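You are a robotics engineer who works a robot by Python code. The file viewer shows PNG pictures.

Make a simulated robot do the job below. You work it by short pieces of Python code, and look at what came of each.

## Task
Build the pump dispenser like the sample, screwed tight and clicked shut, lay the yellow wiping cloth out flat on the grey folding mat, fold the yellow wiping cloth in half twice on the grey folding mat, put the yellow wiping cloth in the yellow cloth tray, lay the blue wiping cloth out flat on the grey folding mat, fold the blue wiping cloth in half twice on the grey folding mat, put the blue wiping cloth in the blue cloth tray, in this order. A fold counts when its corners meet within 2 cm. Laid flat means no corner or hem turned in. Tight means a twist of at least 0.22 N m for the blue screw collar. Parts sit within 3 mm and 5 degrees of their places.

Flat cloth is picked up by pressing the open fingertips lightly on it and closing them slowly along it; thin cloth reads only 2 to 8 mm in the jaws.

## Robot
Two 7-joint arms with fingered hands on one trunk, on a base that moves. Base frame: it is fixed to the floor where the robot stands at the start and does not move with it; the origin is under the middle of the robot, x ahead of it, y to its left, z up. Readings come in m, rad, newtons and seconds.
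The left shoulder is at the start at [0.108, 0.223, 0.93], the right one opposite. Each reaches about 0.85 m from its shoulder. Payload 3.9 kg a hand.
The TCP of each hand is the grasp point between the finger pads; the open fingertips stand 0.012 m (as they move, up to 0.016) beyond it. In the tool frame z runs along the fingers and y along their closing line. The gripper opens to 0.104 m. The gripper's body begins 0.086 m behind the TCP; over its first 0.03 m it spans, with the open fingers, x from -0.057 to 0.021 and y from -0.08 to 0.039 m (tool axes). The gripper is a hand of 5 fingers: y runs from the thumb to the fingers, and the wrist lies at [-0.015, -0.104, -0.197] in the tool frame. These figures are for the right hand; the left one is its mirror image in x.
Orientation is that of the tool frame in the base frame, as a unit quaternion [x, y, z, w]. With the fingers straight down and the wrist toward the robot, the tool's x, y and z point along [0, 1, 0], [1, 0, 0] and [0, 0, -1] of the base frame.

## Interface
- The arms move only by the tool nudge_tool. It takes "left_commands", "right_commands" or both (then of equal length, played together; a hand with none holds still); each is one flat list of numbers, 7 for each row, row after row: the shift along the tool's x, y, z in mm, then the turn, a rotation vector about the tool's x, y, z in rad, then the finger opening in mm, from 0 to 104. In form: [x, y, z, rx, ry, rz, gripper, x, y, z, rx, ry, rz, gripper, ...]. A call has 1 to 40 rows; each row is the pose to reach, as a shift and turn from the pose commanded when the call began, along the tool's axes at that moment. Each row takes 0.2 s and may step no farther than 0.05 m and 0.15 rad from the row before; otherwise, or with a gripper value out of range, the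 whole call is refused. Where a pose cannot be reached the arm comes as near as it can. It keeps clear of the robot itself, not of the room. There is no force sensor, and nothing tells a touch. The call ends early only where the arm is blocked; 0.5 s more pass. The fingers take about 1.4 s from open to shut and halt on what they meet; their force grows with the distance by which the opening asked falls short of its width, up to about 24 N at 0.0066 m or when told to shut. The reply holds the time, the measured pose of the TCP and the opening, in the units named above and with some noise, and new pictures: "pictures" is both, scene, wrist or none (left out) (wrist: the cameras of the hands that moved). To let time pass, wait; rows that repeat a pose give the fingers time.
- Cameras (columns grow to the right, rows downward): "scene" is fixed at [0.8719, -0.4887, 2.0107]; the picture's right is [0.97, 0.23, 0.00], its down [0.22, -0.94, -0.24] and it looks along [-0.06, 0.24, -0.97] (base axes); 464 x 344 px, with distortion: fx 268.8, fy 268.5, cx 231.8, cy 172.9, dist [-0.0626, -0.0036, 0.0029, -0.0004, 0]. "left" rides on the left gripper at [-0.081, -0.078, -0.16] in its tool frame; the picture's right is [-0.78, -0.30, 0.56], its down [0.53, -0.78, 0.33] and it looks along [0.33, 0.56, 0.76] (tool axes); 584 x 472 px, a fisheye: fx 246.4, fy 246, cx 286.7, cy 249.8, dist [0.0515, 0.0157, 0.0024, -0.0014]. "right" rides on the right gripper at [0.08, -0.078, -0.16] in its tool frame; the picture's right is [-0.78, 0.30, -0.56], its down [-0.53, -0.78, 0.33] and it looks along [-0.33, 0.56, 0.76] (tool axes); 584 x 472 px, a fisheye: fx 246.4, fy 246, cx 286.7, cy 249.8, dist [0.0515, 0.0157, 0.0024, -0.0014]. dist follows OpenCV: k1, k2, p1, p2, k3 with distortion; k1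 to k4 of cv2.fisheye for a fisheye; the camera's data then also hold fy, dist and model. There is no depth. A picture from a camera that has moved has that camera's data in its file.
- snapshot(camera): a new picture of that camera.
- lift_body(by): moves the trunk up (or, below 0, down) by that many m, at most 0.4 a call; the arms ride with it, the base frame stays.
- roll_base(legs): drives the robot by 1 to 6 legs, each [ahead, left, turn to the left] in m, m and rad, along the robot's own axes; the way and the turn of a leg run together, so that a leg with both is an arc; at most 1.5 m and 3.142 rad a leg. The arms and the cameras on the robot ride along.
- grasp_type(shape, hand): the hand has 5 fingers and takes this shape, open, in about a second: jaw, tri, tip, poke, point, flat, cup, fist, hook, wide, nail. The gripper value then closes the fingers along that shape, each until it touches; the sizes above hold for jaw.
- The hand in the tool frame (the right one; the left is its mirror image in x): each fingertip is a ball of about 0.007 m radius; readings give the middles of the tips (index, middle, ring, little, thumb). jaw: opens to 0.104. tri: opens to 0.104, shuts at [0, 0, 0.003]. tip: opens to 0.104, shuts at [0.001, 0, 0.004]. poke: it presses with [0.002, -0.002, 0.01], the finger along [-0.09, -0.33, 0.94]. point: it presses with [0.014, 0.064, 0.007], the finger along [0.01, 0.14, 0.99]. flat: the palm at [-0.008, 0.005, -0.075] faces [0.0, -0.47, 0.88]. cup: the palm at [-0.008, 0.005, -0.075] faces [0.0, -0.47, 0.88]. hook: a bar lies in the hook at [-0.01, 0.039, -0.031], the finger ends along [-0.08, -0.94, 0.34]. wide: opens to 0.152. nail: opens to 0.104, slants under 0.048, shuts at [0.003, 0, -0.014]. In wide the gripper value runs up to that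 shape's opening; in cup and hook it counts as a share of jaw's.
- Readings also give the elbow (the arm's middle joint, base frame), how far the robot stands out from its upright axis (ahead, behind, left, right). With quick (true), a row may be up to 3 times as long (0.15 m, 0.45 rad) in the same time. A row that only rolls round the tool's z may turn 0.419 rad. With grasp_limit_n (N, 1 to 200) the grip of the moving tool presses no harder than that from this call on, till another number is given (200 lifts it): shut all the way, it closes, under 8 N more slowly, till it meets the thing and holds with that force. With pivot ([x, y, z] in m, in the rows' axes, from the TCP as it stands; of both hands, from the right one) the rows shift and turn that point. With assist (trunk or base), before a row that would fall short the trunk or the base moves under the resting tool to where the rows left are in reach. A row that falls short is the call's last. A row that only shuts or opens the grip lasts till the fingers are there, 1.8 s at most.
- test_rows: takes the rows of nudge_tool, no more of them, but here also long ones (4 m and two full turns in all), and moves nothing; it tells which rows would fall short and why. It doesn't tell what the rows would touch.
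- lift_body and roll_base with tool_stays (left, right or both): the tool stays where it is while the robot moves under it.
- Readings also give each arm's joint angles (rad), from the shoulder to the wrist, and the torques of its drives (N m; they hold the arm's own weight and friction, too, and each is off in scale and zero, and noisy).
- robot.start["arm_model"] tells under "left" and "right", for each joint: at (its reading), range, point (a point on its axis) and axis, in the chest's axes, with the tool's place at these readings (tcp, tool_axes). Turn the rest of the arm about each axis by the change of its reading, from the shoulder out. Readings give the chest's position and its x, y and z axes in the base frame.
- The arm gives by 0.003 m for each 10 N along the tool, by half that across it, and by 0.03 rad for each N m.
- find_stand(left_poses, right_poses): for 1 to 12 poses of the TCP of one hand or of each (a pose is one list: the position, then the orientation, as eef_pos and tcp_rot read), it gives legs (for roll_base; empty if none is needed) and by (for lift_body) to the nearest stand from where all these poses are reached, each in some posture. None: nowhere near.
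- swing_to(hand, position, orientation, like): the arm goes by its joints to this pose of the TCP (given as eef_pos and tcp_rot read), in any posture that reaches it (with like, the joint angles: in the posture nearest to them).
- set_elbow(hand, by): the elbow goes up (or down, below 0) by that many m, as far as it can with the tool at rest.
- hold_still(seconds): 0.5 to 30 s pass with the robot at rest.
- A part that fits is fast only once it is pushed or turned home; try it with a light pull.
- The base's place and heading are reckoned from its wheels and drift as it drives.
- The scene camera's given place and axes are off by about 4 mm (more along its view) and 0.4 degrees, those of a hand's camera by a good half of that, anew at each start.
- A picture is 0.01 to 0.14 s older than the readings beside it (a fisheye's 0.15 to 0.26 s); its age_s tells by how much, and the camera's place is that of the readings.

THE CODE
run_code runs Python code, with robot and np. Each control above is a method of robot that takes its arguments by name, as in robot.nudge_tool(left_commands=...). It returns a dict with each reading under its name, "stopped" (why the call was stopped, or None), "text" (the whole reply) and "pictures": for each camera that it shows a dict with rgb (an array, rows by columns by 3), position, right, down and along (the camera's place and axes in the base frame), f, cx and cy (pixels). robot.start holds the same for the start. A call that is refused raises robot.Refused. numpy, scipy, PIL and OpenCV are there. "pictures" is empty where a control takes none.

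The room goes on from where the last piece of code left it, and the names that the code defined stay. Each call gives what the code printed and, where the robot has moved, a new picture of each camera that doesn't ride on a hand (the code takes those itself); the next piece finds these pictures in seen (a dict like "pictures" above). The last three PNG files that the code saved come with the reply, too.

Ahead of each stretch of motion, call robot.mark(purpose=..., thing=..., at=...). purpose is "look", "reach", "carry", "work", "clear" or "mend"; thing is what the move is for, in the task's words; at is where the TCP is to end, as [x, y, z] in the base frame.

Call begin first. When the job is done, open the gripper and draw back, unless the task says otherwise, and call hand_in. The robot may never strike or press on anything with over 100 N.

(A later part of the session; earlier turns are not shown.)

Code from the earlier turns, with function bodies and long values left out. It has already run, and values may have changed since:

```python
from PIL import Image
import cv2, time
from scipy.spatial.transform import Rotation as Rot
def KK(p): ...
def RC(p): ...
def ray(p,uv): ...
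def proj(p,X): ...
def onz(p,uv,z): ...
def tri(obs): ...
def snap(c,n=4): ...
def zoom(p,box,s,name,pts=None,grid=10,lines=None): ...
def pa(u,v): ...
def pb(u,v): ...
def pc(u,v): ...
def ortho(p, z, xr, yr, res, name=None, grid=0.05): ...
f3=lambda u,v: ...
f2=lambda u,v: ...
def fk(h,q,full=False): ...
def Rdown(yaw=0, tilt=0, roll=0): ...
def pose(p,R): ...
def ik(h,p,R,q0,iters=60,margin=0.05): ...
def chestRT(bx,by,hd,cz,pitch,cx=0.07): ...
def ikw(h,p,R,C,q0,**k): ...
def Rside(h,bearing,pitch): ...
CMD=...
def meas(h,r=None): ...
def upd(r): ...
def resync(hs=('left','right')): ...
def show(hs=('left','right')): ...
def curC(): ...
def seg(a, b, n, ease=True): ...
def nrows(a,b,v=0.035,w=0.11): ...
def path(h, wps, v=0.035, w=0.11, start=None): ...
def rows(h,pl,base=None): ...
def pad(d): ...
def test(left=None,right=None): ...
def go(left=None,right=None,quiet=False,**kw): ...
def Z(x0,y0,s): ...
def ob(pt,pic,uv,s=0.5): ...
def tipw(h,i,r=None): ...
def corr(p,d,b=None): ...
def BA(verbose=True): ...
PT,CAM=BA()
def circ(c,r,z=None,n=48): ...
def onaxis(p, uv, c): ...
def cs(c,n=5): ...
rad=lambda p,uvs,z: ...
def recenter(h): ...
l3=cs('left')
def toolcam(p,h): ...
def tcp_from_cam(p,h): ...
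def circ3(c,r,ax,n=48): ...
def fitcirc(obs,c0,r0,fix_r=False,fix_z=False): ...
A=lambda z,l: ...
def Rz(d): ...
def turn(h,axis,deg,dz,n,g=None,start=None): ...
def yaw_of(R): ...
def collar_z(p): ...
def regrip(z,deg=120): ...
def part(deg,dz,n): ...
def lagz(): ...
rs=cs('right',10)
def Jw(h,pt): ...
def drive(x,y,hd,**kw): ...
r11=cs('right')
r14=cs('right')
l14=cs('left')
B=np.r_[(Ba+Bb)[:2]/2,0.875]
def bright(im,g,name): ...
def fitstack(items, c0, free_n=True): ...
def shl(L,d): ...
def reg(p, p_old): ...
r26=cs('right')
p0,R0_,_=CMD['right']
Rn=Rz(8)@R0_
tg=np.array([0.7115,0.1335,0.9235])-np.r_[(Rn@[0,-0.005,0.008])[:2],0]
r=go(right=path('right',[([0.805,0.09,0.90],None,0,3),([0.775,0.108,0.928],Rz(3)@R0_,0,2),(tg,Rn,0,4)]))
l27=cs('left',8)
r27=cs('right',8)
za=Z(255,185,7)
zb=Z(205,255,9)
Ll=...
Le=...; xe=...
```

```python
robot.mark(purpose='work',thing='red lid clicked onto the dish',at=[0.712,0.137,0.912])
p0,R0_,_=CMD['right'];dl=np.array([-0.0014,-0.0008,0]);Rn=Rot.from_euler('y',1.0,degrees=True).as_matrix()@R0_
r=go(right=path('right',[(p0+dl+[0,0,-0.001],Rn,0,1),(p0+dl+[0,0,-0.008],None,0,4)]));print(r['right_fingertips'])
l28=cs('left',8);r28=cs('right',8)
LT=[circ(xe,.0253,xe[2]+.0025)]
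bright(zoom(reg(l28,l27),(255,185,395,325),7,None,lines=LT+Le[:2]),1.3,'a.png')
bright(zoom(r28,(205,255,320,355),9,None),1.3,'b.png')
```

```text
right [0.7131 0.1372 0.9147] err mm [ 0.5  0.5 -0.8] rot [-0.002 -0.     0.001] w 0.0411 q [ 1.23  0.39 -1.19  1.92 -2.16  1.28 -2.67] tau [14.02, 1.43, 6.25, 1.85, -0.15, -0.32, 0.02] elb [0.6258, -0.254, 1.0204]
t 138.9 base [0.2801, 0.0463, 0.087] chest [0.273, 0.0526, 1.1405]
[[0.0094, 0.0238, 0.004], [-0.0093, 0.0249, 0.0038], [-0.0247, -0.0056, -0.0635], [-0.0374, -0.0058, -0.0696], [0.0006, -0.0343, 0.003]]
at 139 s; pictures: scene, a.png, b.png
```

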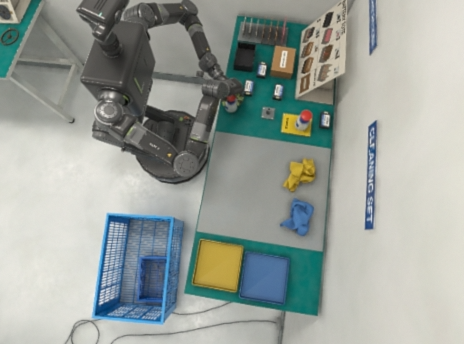

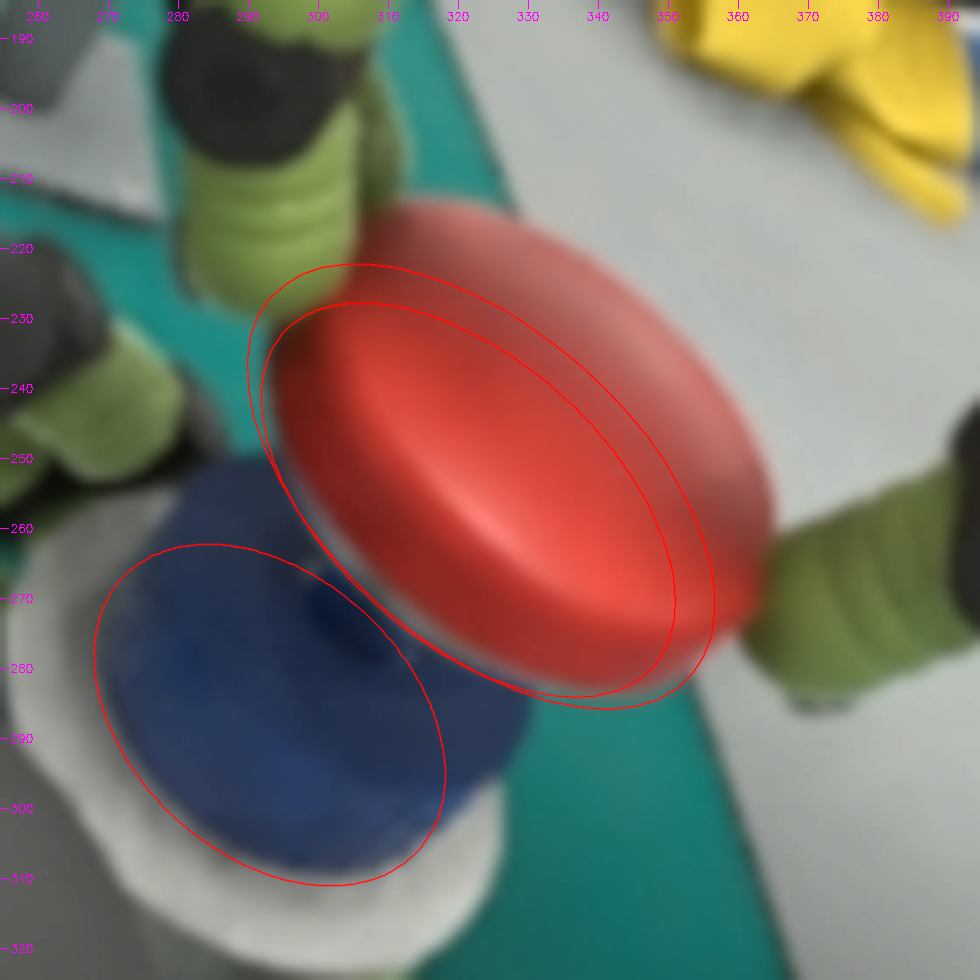

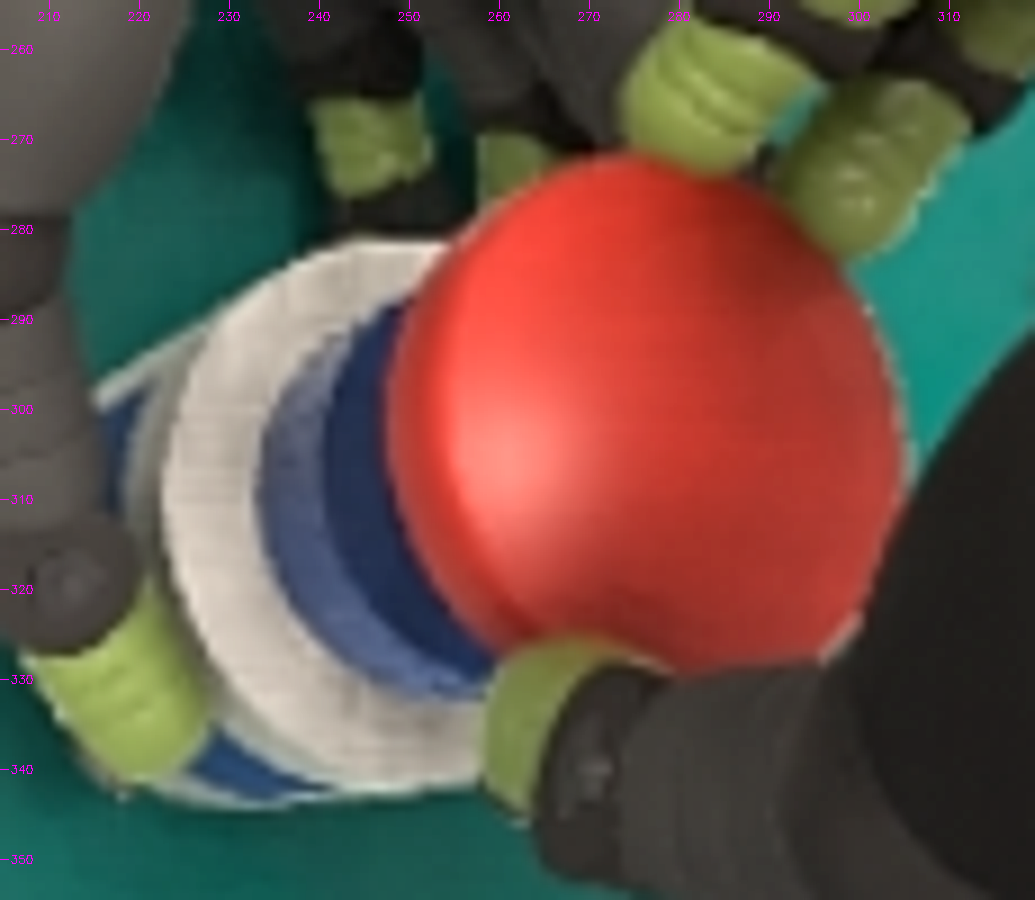

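```python
p2=CMD['right'][0].copy()
r=go(right=path('right',[(p2+[0,0,-0.003],None,0,2),(p2+[0,0,-0.007],None,0,3)]),grasp_limit_n=20);print(r['right_fingertips'])
l29=cs('left',8);r29=cs('right',8)
bright(zoom(reg(l29,l27),(255,185,395,325),7,None,lines=LT+Le[:2]),1.3,'a.png')
bright(zoom(r29,(205,255,320,355),9,None),1.3,'b.png')
```

```text
right [0.7129 0.1372 0.9118] err mm [0.3 0.5 3.3] rot [-0.002 -0.     0.001] w 0.0375 q [ 1.22  0.39 -1.19  1.92 -2.16  1.28 -2.68] tau [10.78, 1.56, 3.79, 1.19, -0.15, 0.09, 0.01] elb [0.6254, -0.2524, 1.0185]
t 140.2 base [0.2801, 0.0463, 0.087] chest [0.2735, 0.0506, 1.1398]
[[0.0097, 0.0225, 0.004], [-0.009, 0.0241, 0.004], [-0.025, -0.0055, -0.0647], [-0.0374, -0.0058, -0.0696], [0.0, -0.0325, 0.0033]]
at 140 s; pictures: scene, a.png, b.png
```

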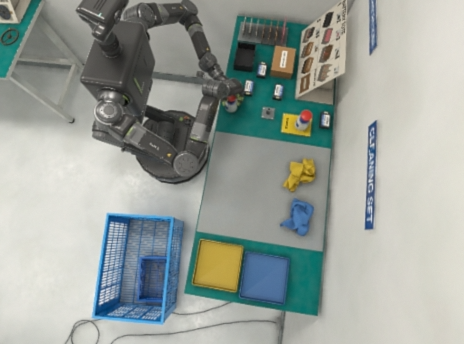

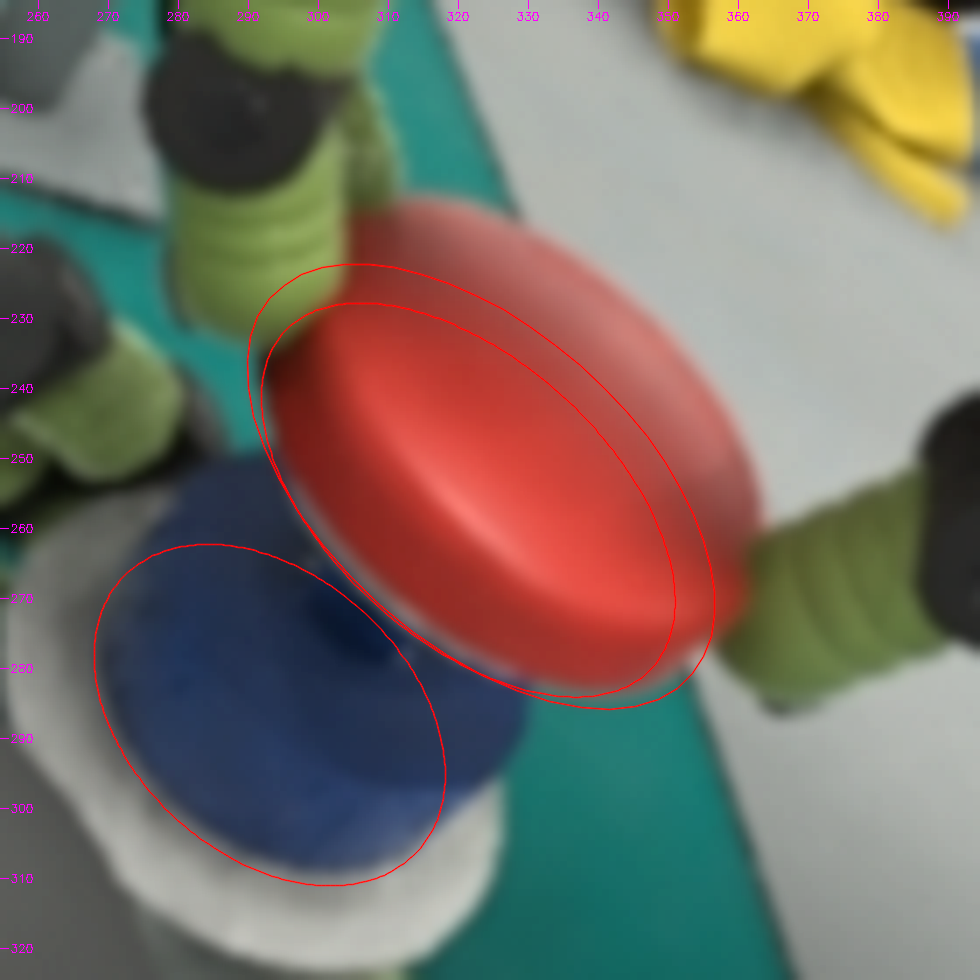

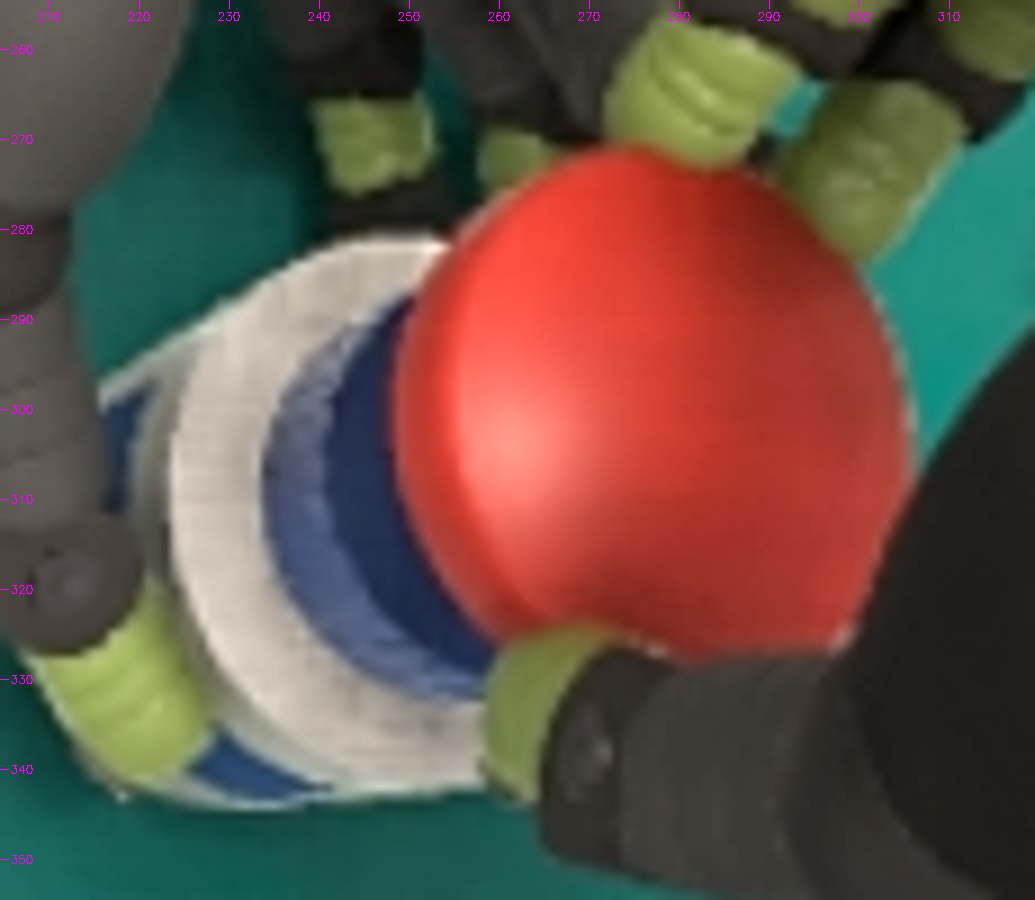

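```python
zs2=Z(322,58,12)
xs,Ls=fitstack([(.021,0,[(rs,A(zs2,[(250,548),(300,565),(400,550),(490,503),(533,440)]))]),
 (.021,.016,[(rs,A(zs2,[(215,445),(260,402),(400,345),(470,332),(500,345)]))]),
 (.0252,.041,[(rs,A(zs2,[(125,308),(165,326),(250,308),(350,266),(440,214),(468,180)]))]),
 (.025,.0475,[(rs,A(zs2,[(97,252),(110,228),(400,108),(432,104),(443,120)]))]),
 (.03,-.0025,[(rs,A(zs2,[(205,580),(240,608),(330,604),(450,562),(560,505),(603,450)]))])],[1.063,0.1085,0.87],False)
zoom(rs,(322,58,392,142),12,'a.png',lines=Ls)
xm,Lm=fitstack([(.021,0,[(l29,A(za,[(97,660),(135,775),(230,856),(330,874),(420,838)])),(r29,A(zb,[(260,485),(285,385),(290,590),(360,670),(450,700)]))]),
 (.0252,.041,[(l29,A(za,[(265,385),(290,470),(380,580),(490,660),(600,690),(670,672)])),(r29,A(zb,[(392,420),(410,300),(420,535),(485,630)]))]),
 (.025,.0475,[(l29,A(za,[(410,197),(510,215),(720,410),(762,510)])),(r29,A(zb,[(630,143),(770,190),(875,305),(917,450)]))])],[0.7115,0.133,0.862],False)
```

```text
c [1.065  0.1081 0.8694] tilt deg [-0.0009 -0.0004] r [0.0213 0.021  0.0252 0.0251 0.0299] dz [-0.      0.0164  0.0384  0.0487 -0.0023] rms 0.24
c [0.7109 0.1334 0.8624] tilt deg [-0.0039 -0.0021] r [0.0209 0.0252 0.0243] dz [-0.      0.0409  0.0485] rms 0.83
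at 140 s; pictures: a.png
```

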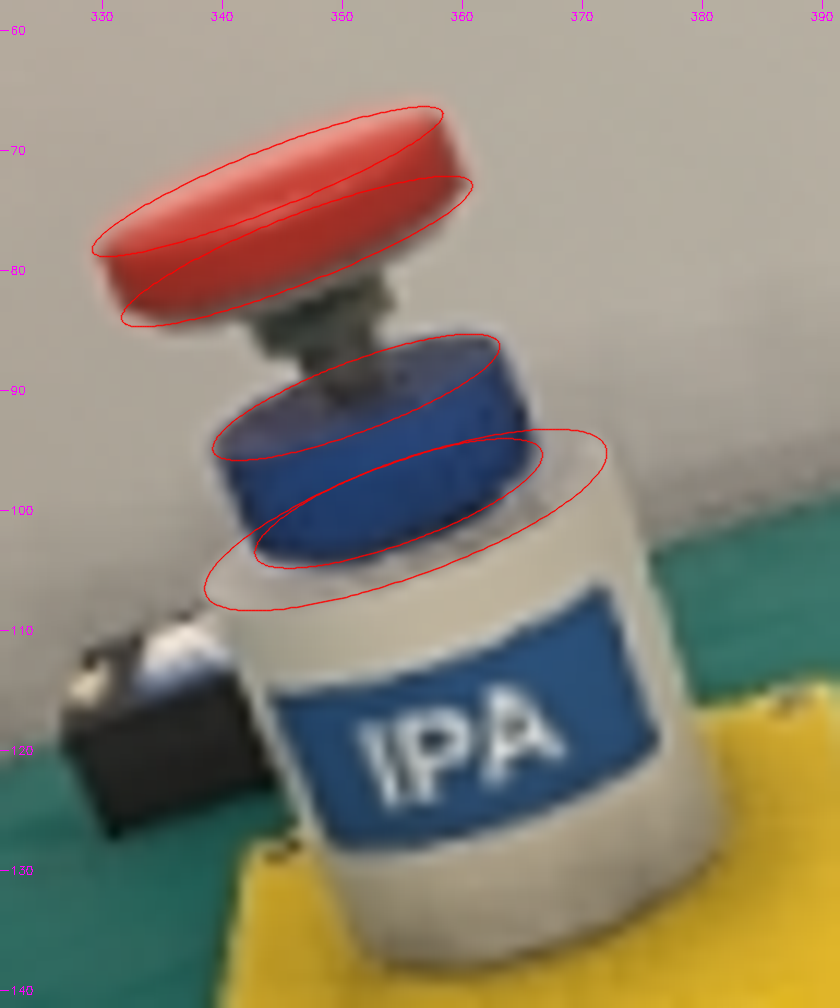

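```python
r=go(right=path('right',[(p2+[0,0,0.002],None,0,4)]));print(r['right_fingertips']);show(['left'])
l30=cs('left',8);r30=cs('right',8)
bright(zoom(reg(l30,l27),(255,185,395,325),7,None,lines=LT+Le[:2]),1.3,'a.png')
bright(zoom(r30,(205,255,320,355),9,None),1.3,'b.png')
```

```text
right [0.712  0.1362 0.9197] err mm [-0.6 -0.5  2.2] rot [-0.004  0.     0.001] w 0.0325 q [ 1.24  0.39 -1.18  1.92 -2.14  1.29 -2.67] tau [12.94, 1.02, 4.74, 0.87, -0.25, -0.16, -0.09] elb [0.6258, -0.2527, 1.0249]
t 141.5 base [0.2801, 0.0463, 0.087] chest [0.2734, 0.0506, 1.1399]
[[0.009, 0.0186, 0.0034], [-0.0087, 0.0224, 0.004], [-0.0255, -0.0044, -0.0647], [-0.0374, -0.0049, -0.0698], [-0.0002, -0.0272, 0.0023]]
left [0.7121 0.1278 0.8475] err mm [-0.3 -0.4  1.5] rot [-0.    -0.001 -0.004] w 0.0507 q [ 0.56  0.87 -1.09  2.1  -0.05 -0.48  2.24] tau [8.68, 4.15, 6.02, 6.02, -0.5, 1.03, 0.11] elb [0.3881, 0.5237, 0.9397]
t 141.5 base [0.2801, 0.0463, 0.087] chest [0.2734, 0.0506, 1.1399]
at 142 s; pictures: scene, a.png, b.png
```

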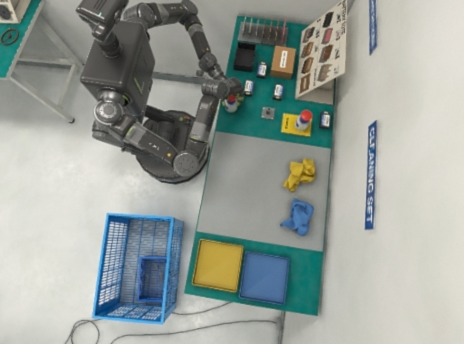

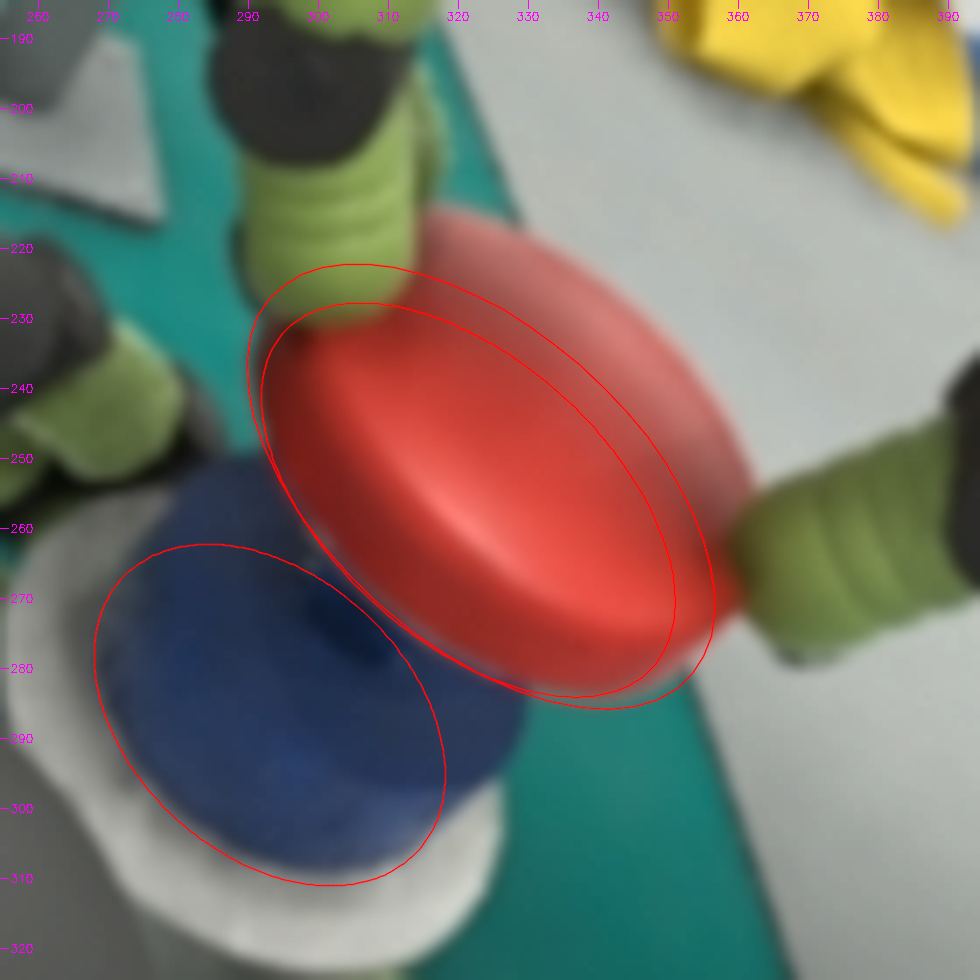

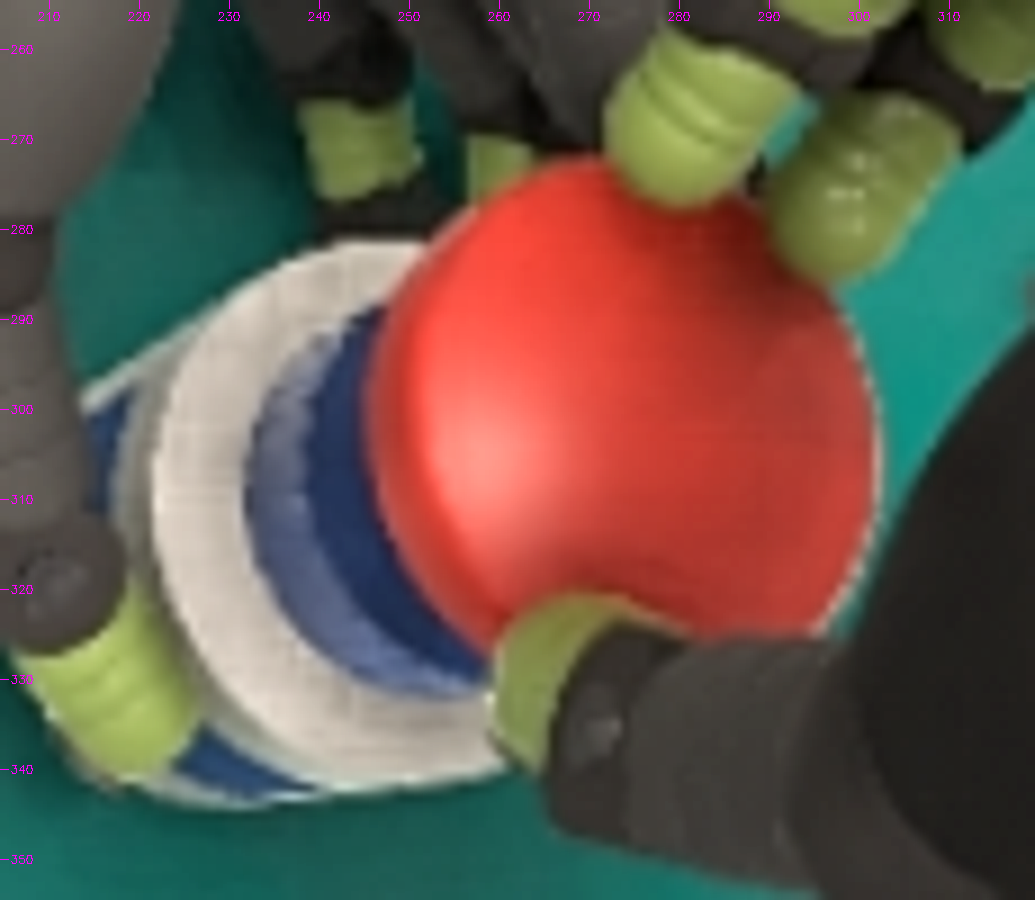

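```python
r=go(right=path('right',[(p2+[0,0,-0.004],None,0,3)]));print(r['right_fingertips'])
l31=cs('left',8)
bright(zoom(reg(l31,l27),(255,185,395,325),7,None,lines=LT+Le[:2]),1.3,'a.png')
```

```text
right [0.7122 0.1367 0.9199] err mm [-0.4  0.   8.4] rot [-0.003  0.002 -0.002] w 0.0291 q [ 1.24  0.39 -1.18  1.92 -2.15  1.29 -2.67] tau [8.81, 1.37, 1.34, 0.23, 0.25, 0.64, -0.17] elb [0.6258, -0.2499, 1.0208]
t 142.6 base [0.2801, 0.0463, 0.087] chest [0.2732, 0.0508, 1.1399]
[[0.0093, 0.0176, 0.0039], [-0.0097, 0.0219, 0.0052], [-0.025, -0.0051, -0.065], [-0.0374, -0.0049, -0.0698], [-0.0013, -0.027, 0.0022]]
at 143 s; pictures: scene, a.png
```

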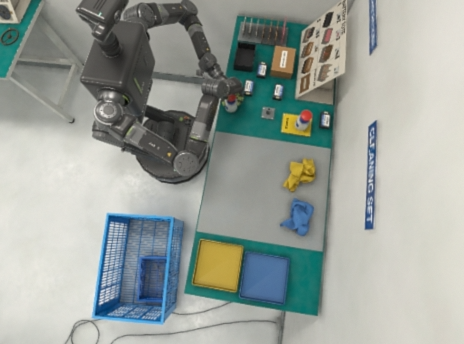

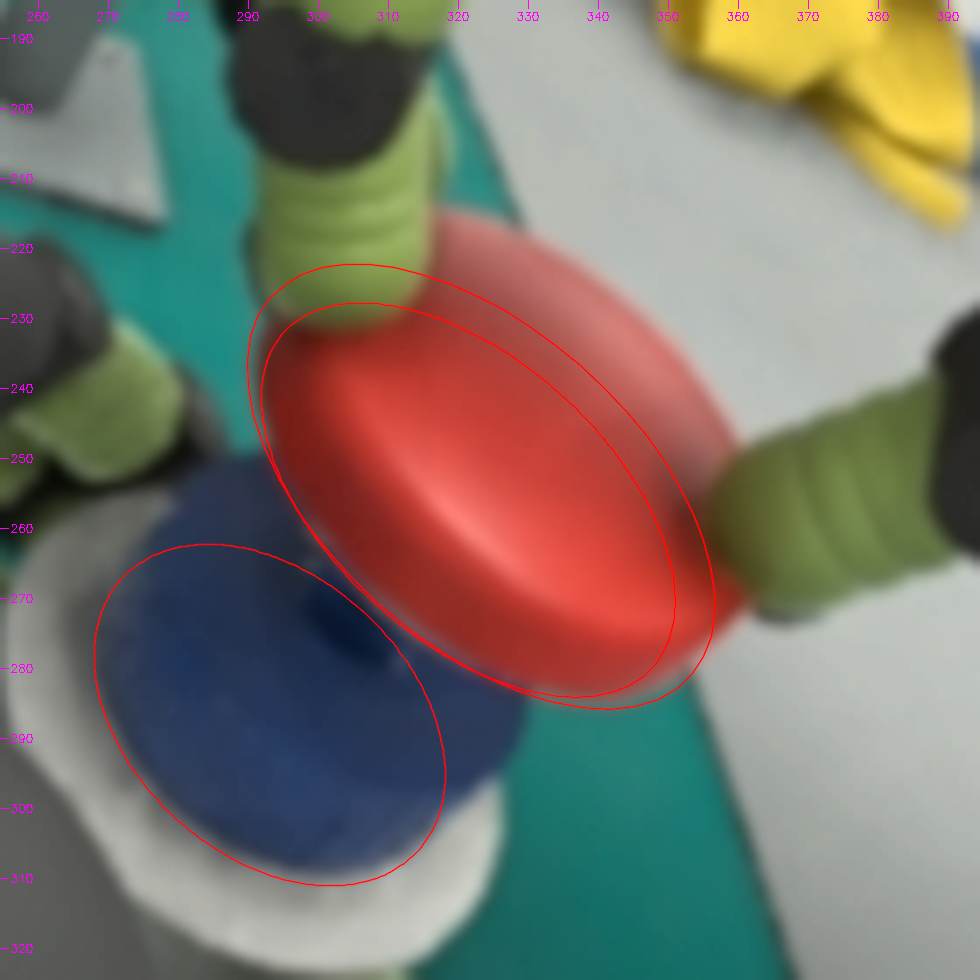

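```python
Rn=CMD['right'][1];ctr=p2+np.r_[(Rn@[0,-0.004,0])[:2],0]
r=go(right=path('right',[(p2+[0,0,0.007],None,34,2),(ctr+[0,0,0.007],None,60,2),(ctr+[0,0,-0.006],None,60,2),(None,None,0,1)]),grasp_limit_n=8);print(r['right_fingertips'])
l32=cs('left',8)
r=go(right=path('right',[(ctr+[0,0,-0.002],None,0,3)]));print(r['right_fingertips']);show(['left'])
l33=cs('left',8)
bright(zoom(reg(l32,l27),(255,185,395,325),7,None,lines=LT+Le[:2]),1.3,'a.png')
bright(zoom(reg(l33,l27),(255,185,395,325),7,None,lines=LT+Le[:2]),1.3,'b.png')
```

```text
right [0.7104 0.1328 0.9081] err mm [-0.1 -0.5 -1.4] rot [-0.001  0.002  0.003] w 0.042 q [ 1.2   0.4  -1.18  1.93 -2.17  1.28 -2.68] tau [15.23, 0.02, 7.27, 2.18, -0.11, -0.55, 0.04] elb [0.6215, -0.2519, 1.0139]
t 145.6 base [0.2801, 0.0463, 0.087] chest [0.2734, 0.0527, 1.1392]
[[0.0085, 0.0278, 0.0037], [-0.0091, 0.0294, 0.0046], [-0.025, -0.0067, -0.0609], [-0.036, -0.0066, -0.0669], [0.0012, -0.0285, 0.0031]]
right [0.7099 0.1335 0.9113] err mm [-0.6  0.2 -2.2] rot [-0.003  0.002  0.004] w 0.0423 q [ 1.21  0.4  -1.18  1.93 -2.17  1.29 -2.68] tau [16.43, 0.24, 8.68, 3.13, -0.14, -0.91, 0.13] elb [0.6218, -0.2572, 1.0137]
t 146.5 base [0.2801, 0.0463, 0.087] chest [0.2734, 0.0527, 1.1392]
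[[0.0085, 0.0278, 0.0037], [-0.0091, 0.0294, 0.0046], [-0.0246, -0.0051, -0.0648], [-0.0369, -0.0064, -0.0701], [-0.0002, -0.0287, 0.0031]]
left [0.7124 0.1278 0.8478] err mm [-0.  -0.4  1.8] rot [-0.    -0.001 -0.004] w 0.0507 q [ 0.56  0.87 -1.09  2.11 -0.05 -0.48  2.24] tau [8.58, 5.84, 5.05, 4.59, -0.34, 0.35, 0.0] elb [0.3907, 0.5254, 0.9427]
t 146.5 base [0.2801, 0.0463, 0.087] chest [0.2734, 0.0527, 1.1392]
at 147 s; pictures: scene, a.png, b.png
```

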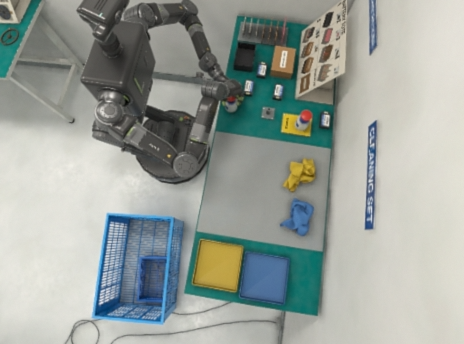

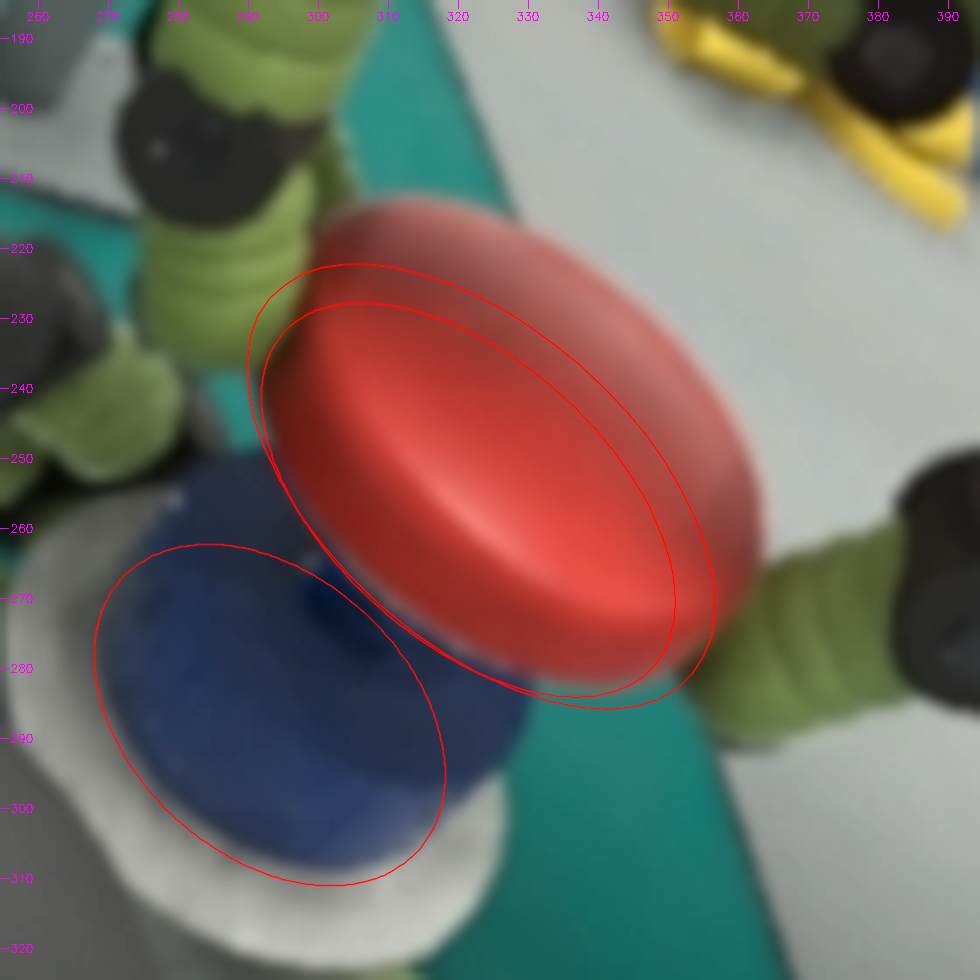

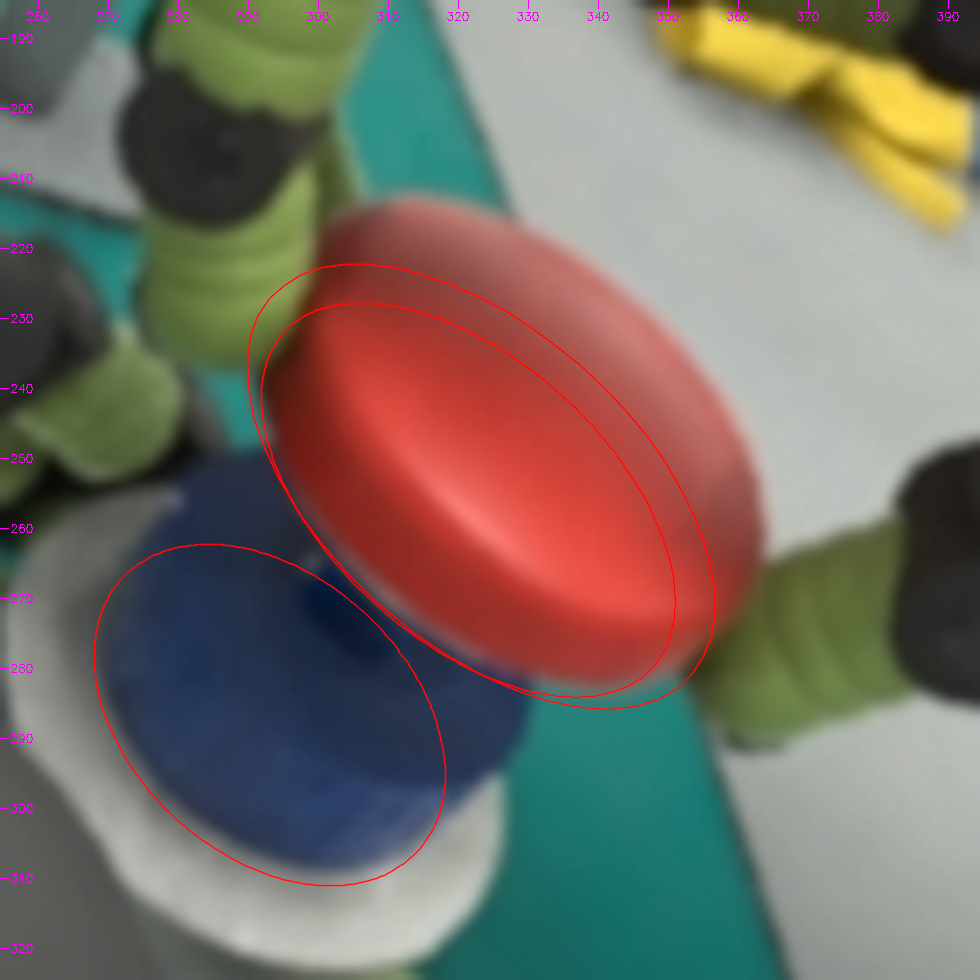

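```python
robot.mark(purpose='clear',thing='pump dispenser',at=[0.72,-0.2,1.0])
go(right=path('right',[(ctr+[0,0,-0.006],None,0,1),(None,None,64,1)]),quiet=True)
pL,RL_,_=CMD['left'];pR=CMD['right'][0].copy()
go(left=path('left',[(None,None,88,2)]),right=path('right',[(pR+[0,0,0.035],None,66,2)]),quiet=True)
pl=path('left',[(pL-0.012*RL_[:,2],None,92,1),(pL-0.09*RL_[:,2]+[0,0,0.01],None,92,3),([0.69,0.22,1.0],Rdown(-25),70,14)])
pr=path('right',[([0.715,0.08,0.975],Rdown(50),66,3),([0.73,-0.16,0.98],Rdown(10),66,15)])
t=test(pl,pr);r=go(pl,pr)
lb=cs('left');rb=cs('right')
u,v=proj(lb,B)[0].round().astype(int)
zoom(lb,(u-60,v-60,u+60,v+60),7,'a.png')
u,v=proj(r14,[1.11,-0.13,0.81])[0].round().astype(int)
zoom(r14,(140,130,440,430),3,'b.png',grid=20)
u,v=proj(l14,[1.11,-0.13,0.81])[0].round().astype(int)
zoom(l14,(u-80,v-90,u+80,v+70),6,'c.png',grid=20)
```

```text
every row is in reach
left fingertips at the last pose, as now bent (base frame): [[0.721, 0.197, 0.996], [0.732, 0.211, 0.997], [0.738, 0.227, 1.001], [0.742, 0.242, 1.013], [0.657, 0.234, 0.998]]
right fingertips at the last pose, as now bent (base frame): [[0.767, -0.144, 0.975], [0.771, -0.162, 0.975], [0.727, -0.186, 1.035], [0.728, -0.197, 1.041], [0.689, -0.167, 0.976]]
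left [0.69   0.2176 1.0016] err mm [ 0.  -2.4  1.6] rot [-0.002 -0.001  0.002] w 0.072 q [ 1.78  0.96 -1.51  2.24  1.28 -1.2   0.84] tau [11.17, -0.01, 6.62, -0.39, -0.55, 0.69, 0.1] elb [0.4771, 0.5504, 1.1694]
right [ 0.7295 -0.1611  0.978 ] err mm [-0.5 -1.1 -2. ] rot [ 0.002  0.006 -0.   ] w 0.0661 q [ 1.18  1.14 -0.9   2.27 -2.07  1.49 -2.23] tau [10.84, 4.06, 6.9, 0.18, -0.56, -0.38, 0.1] elb [0.4951, -0.4472, 1.0847]
t 154.1 base [0.2801, 0.0463, 0.087] chest [0.2737, 0.0508, 1.1414]
at 154 s; pictures: scene, a.png, b.png, c.png
```

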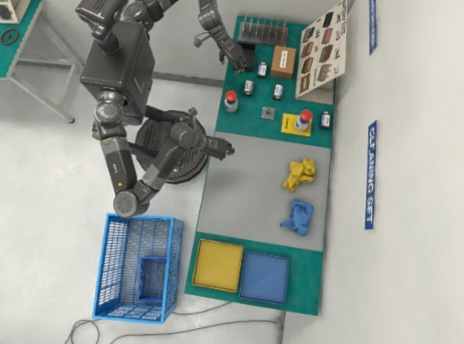

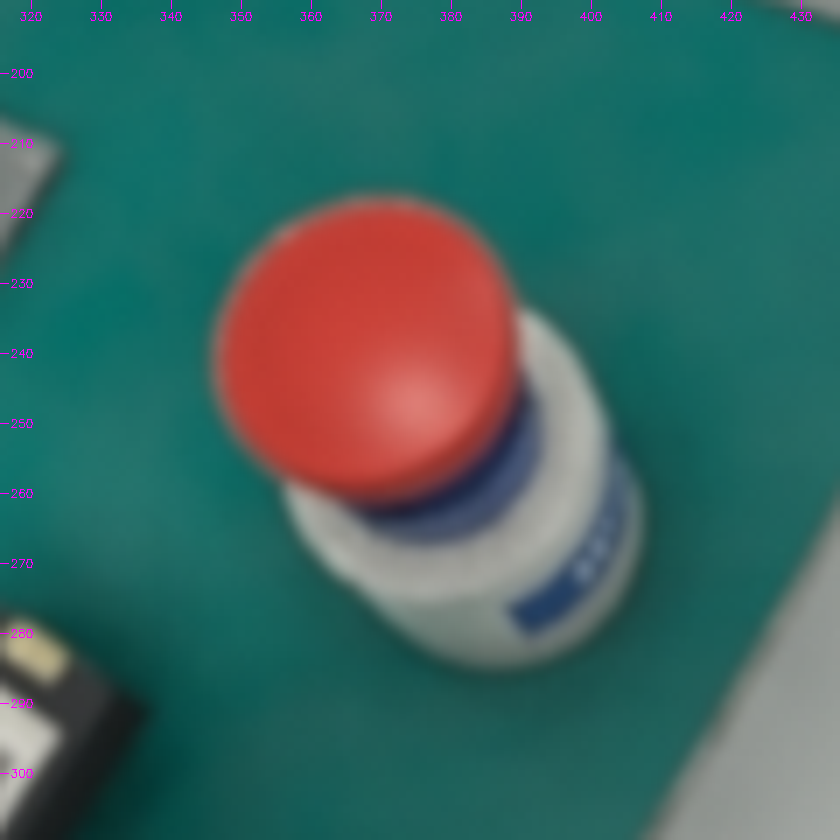

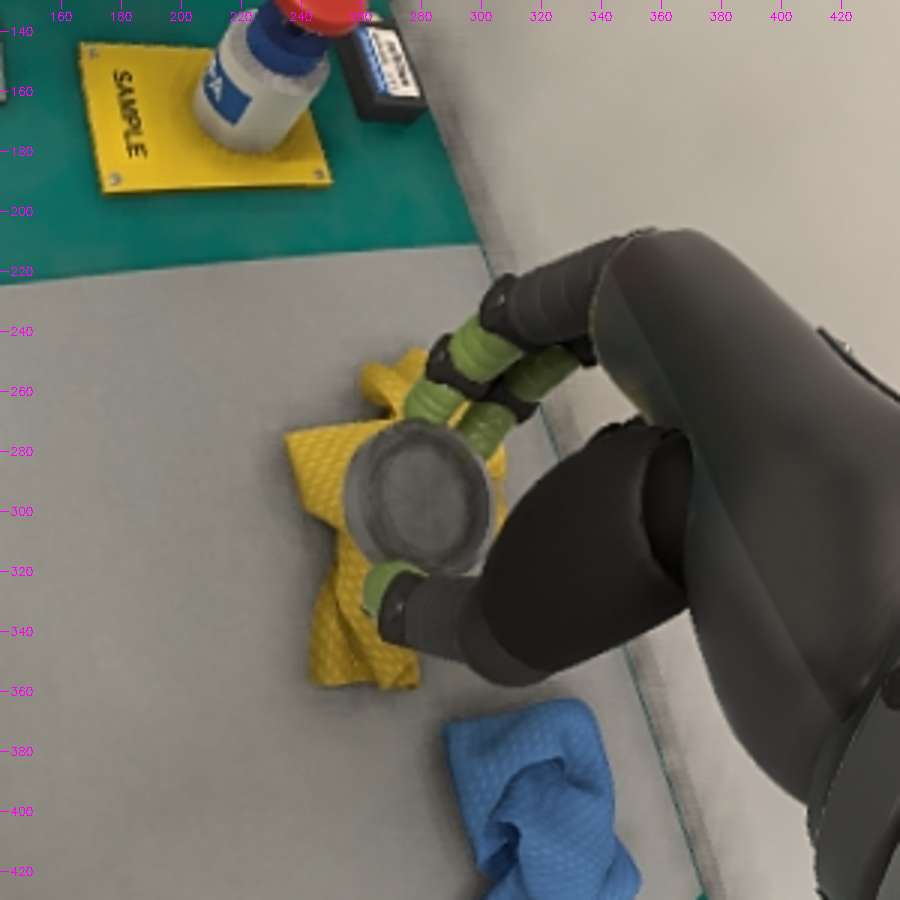

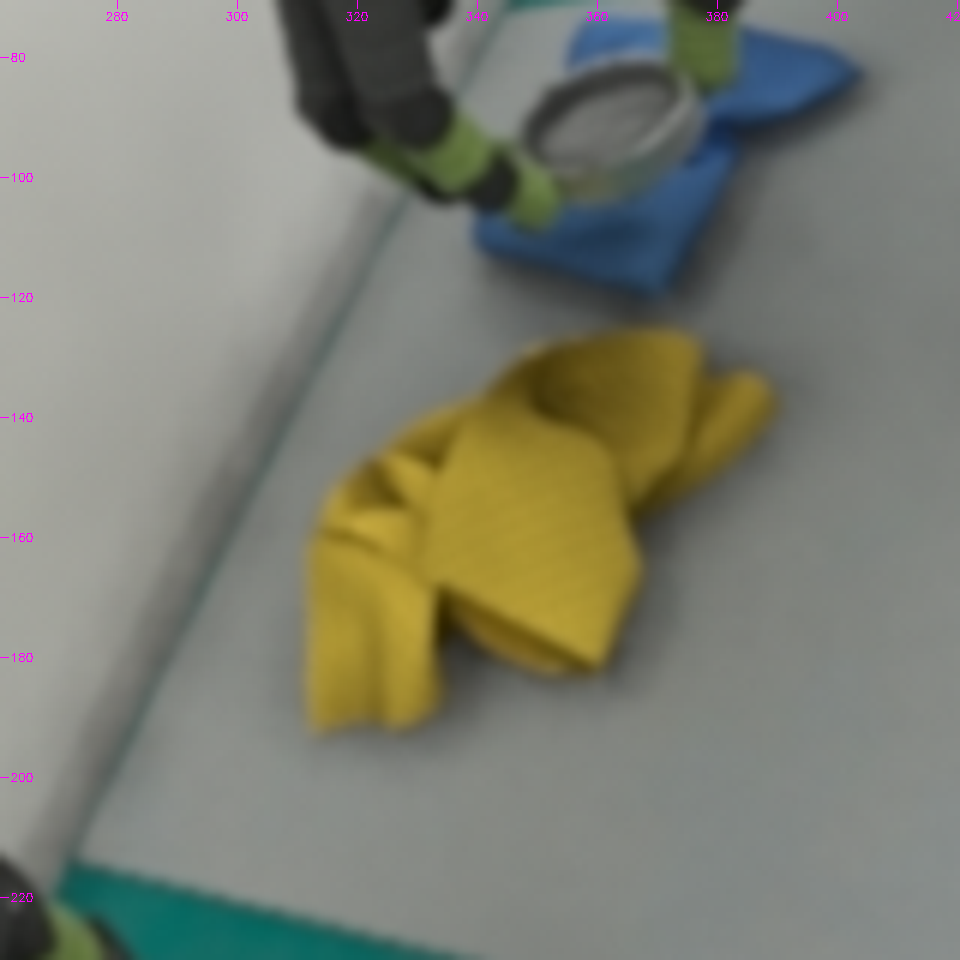

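```python
robot.mark(purpose='reach',thing='yellow wiping cloth',at=[1.06,-0.09,0.83])
upd(robot.grasp_type(shape='tri',hand='left'));CMD['left'][2]=104
r=drive(0.46,-0.125,0)
l40=cs('left',8);r40=cs('right',8);s40=cs('scene',8)
def view(p,X,half,name=None,size=900,up=(0,0,1),pts=None,lines=None,g=1.0):
    # a pinhole view from the camera's place, aimed at X; half = half width in m at X
    X=np.array(X,float);a=X-p['position'];dist=np.linalg.norm(a);a/=dist
    rt=np.cross(a,up);rt/=np.linalg.norm(rt);dn=np.cross(a,rt);f=size/2/half*dist
    V={'position':p['position'],'right':rt,'down':dn,'along':a,'f':f,'fy':f,'cx':size/2,'cy':size/2,'dist':np.zeros(5),'model':'radial'}
    u,v=np.meshgrid(np.arange(size),np.arange(size))
    d=a+((u.ravel()-size/2)/f)[:,None]*rt+((v.ravel()-size/2)/f)[:,None]*dn
    uv=proj(p,p['position']+d).reshape(size,size,2).astype(np.float32)
    im=np.clip(cv2.remap(p['rgb'],uv[...,0],uv[...,1],cv2.INTER_CUBIC).astype(float)*g,0,255).astype(np.uint8)
    if pts is not None:
        for i,(x,y) in enumerate(proj(V,pts)): cv2.circle(im,(int(x),int(y)),3,(255,0,0),-1);cv2.putText(im,str(i),(int(x)+4,int(y)-4),0,.5,(255,0,0),1)
    if lines is not None:
        for L in lines: cv2.polylines(im,[proj(V,L).round().astype(np.int32)],False,(255,0,0),1,cv2.LINE_AA)
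    for k in range(100,size,100):
        cv2.line(im,(k,0),(k,6),(255,0,255),1);cv2.putText(im,str(k),(k-12,18),0,.38,(255,0,255),1);cv2.line(im,(0,k),(6,k),(255,0,255),1);cv2.putText(im,str(k),(8,k+4),0,.38,(255,0,255),1)
    V['rgb']=im
    if name: Image.fromarray(im).save(name)
    return V
def sheet(Vs,name,cols=2):
    ims=[V['rgb'] for V in Vs]
    while len(ims)%cols: ims.append(ims[0]*0)
    Image.fromarray(np.vstack([np.hstack(ims[i:i+cols]) for i in range(0,len(ims),cols)])).save(name)
YC=[1.11,-0.13,0.815]
Va=view(l40,YC,0.12,'a.png');Vb=view(r40,YC,0.12,'b.png')
sheet([view(p,YC,0.12,size=600) for p in (r11,l14,CAM['R2'],l3)],'c.png')
```

```text
left [0.8788 0.01   1.0015] err mm [0. 0. 0.] rot [0. 0. 0.] w 0.0957 q [ 1.77  0.96 -1.51  2.24  1.28 -1.2   0.83] tau [11.7, -0.28, 6.74, -0.42, -0.5, 0.57, 0.1] elb [0.6894, 0.361, 1.1701]
right [ 0.8857 -0.371   0.9783] err mm [0. 0. 0.] rot [0. 0. 0.] w 0.0661 q [ 1.18  1.14 -0.9   2.27 -2.07  1.49 -2.23] tau [10.46, 4.92, 6.89, 0.64, -0.48, -0.54, 0.07] elb [0.6244, -0.6367, 1.0874]
t 157.4 base [0.4604, -0.1194, -0.011] chest [0.4493, -0.1212, 1.1416]
at 161 s; pictures: scene, a.png, b.png, c.png
```

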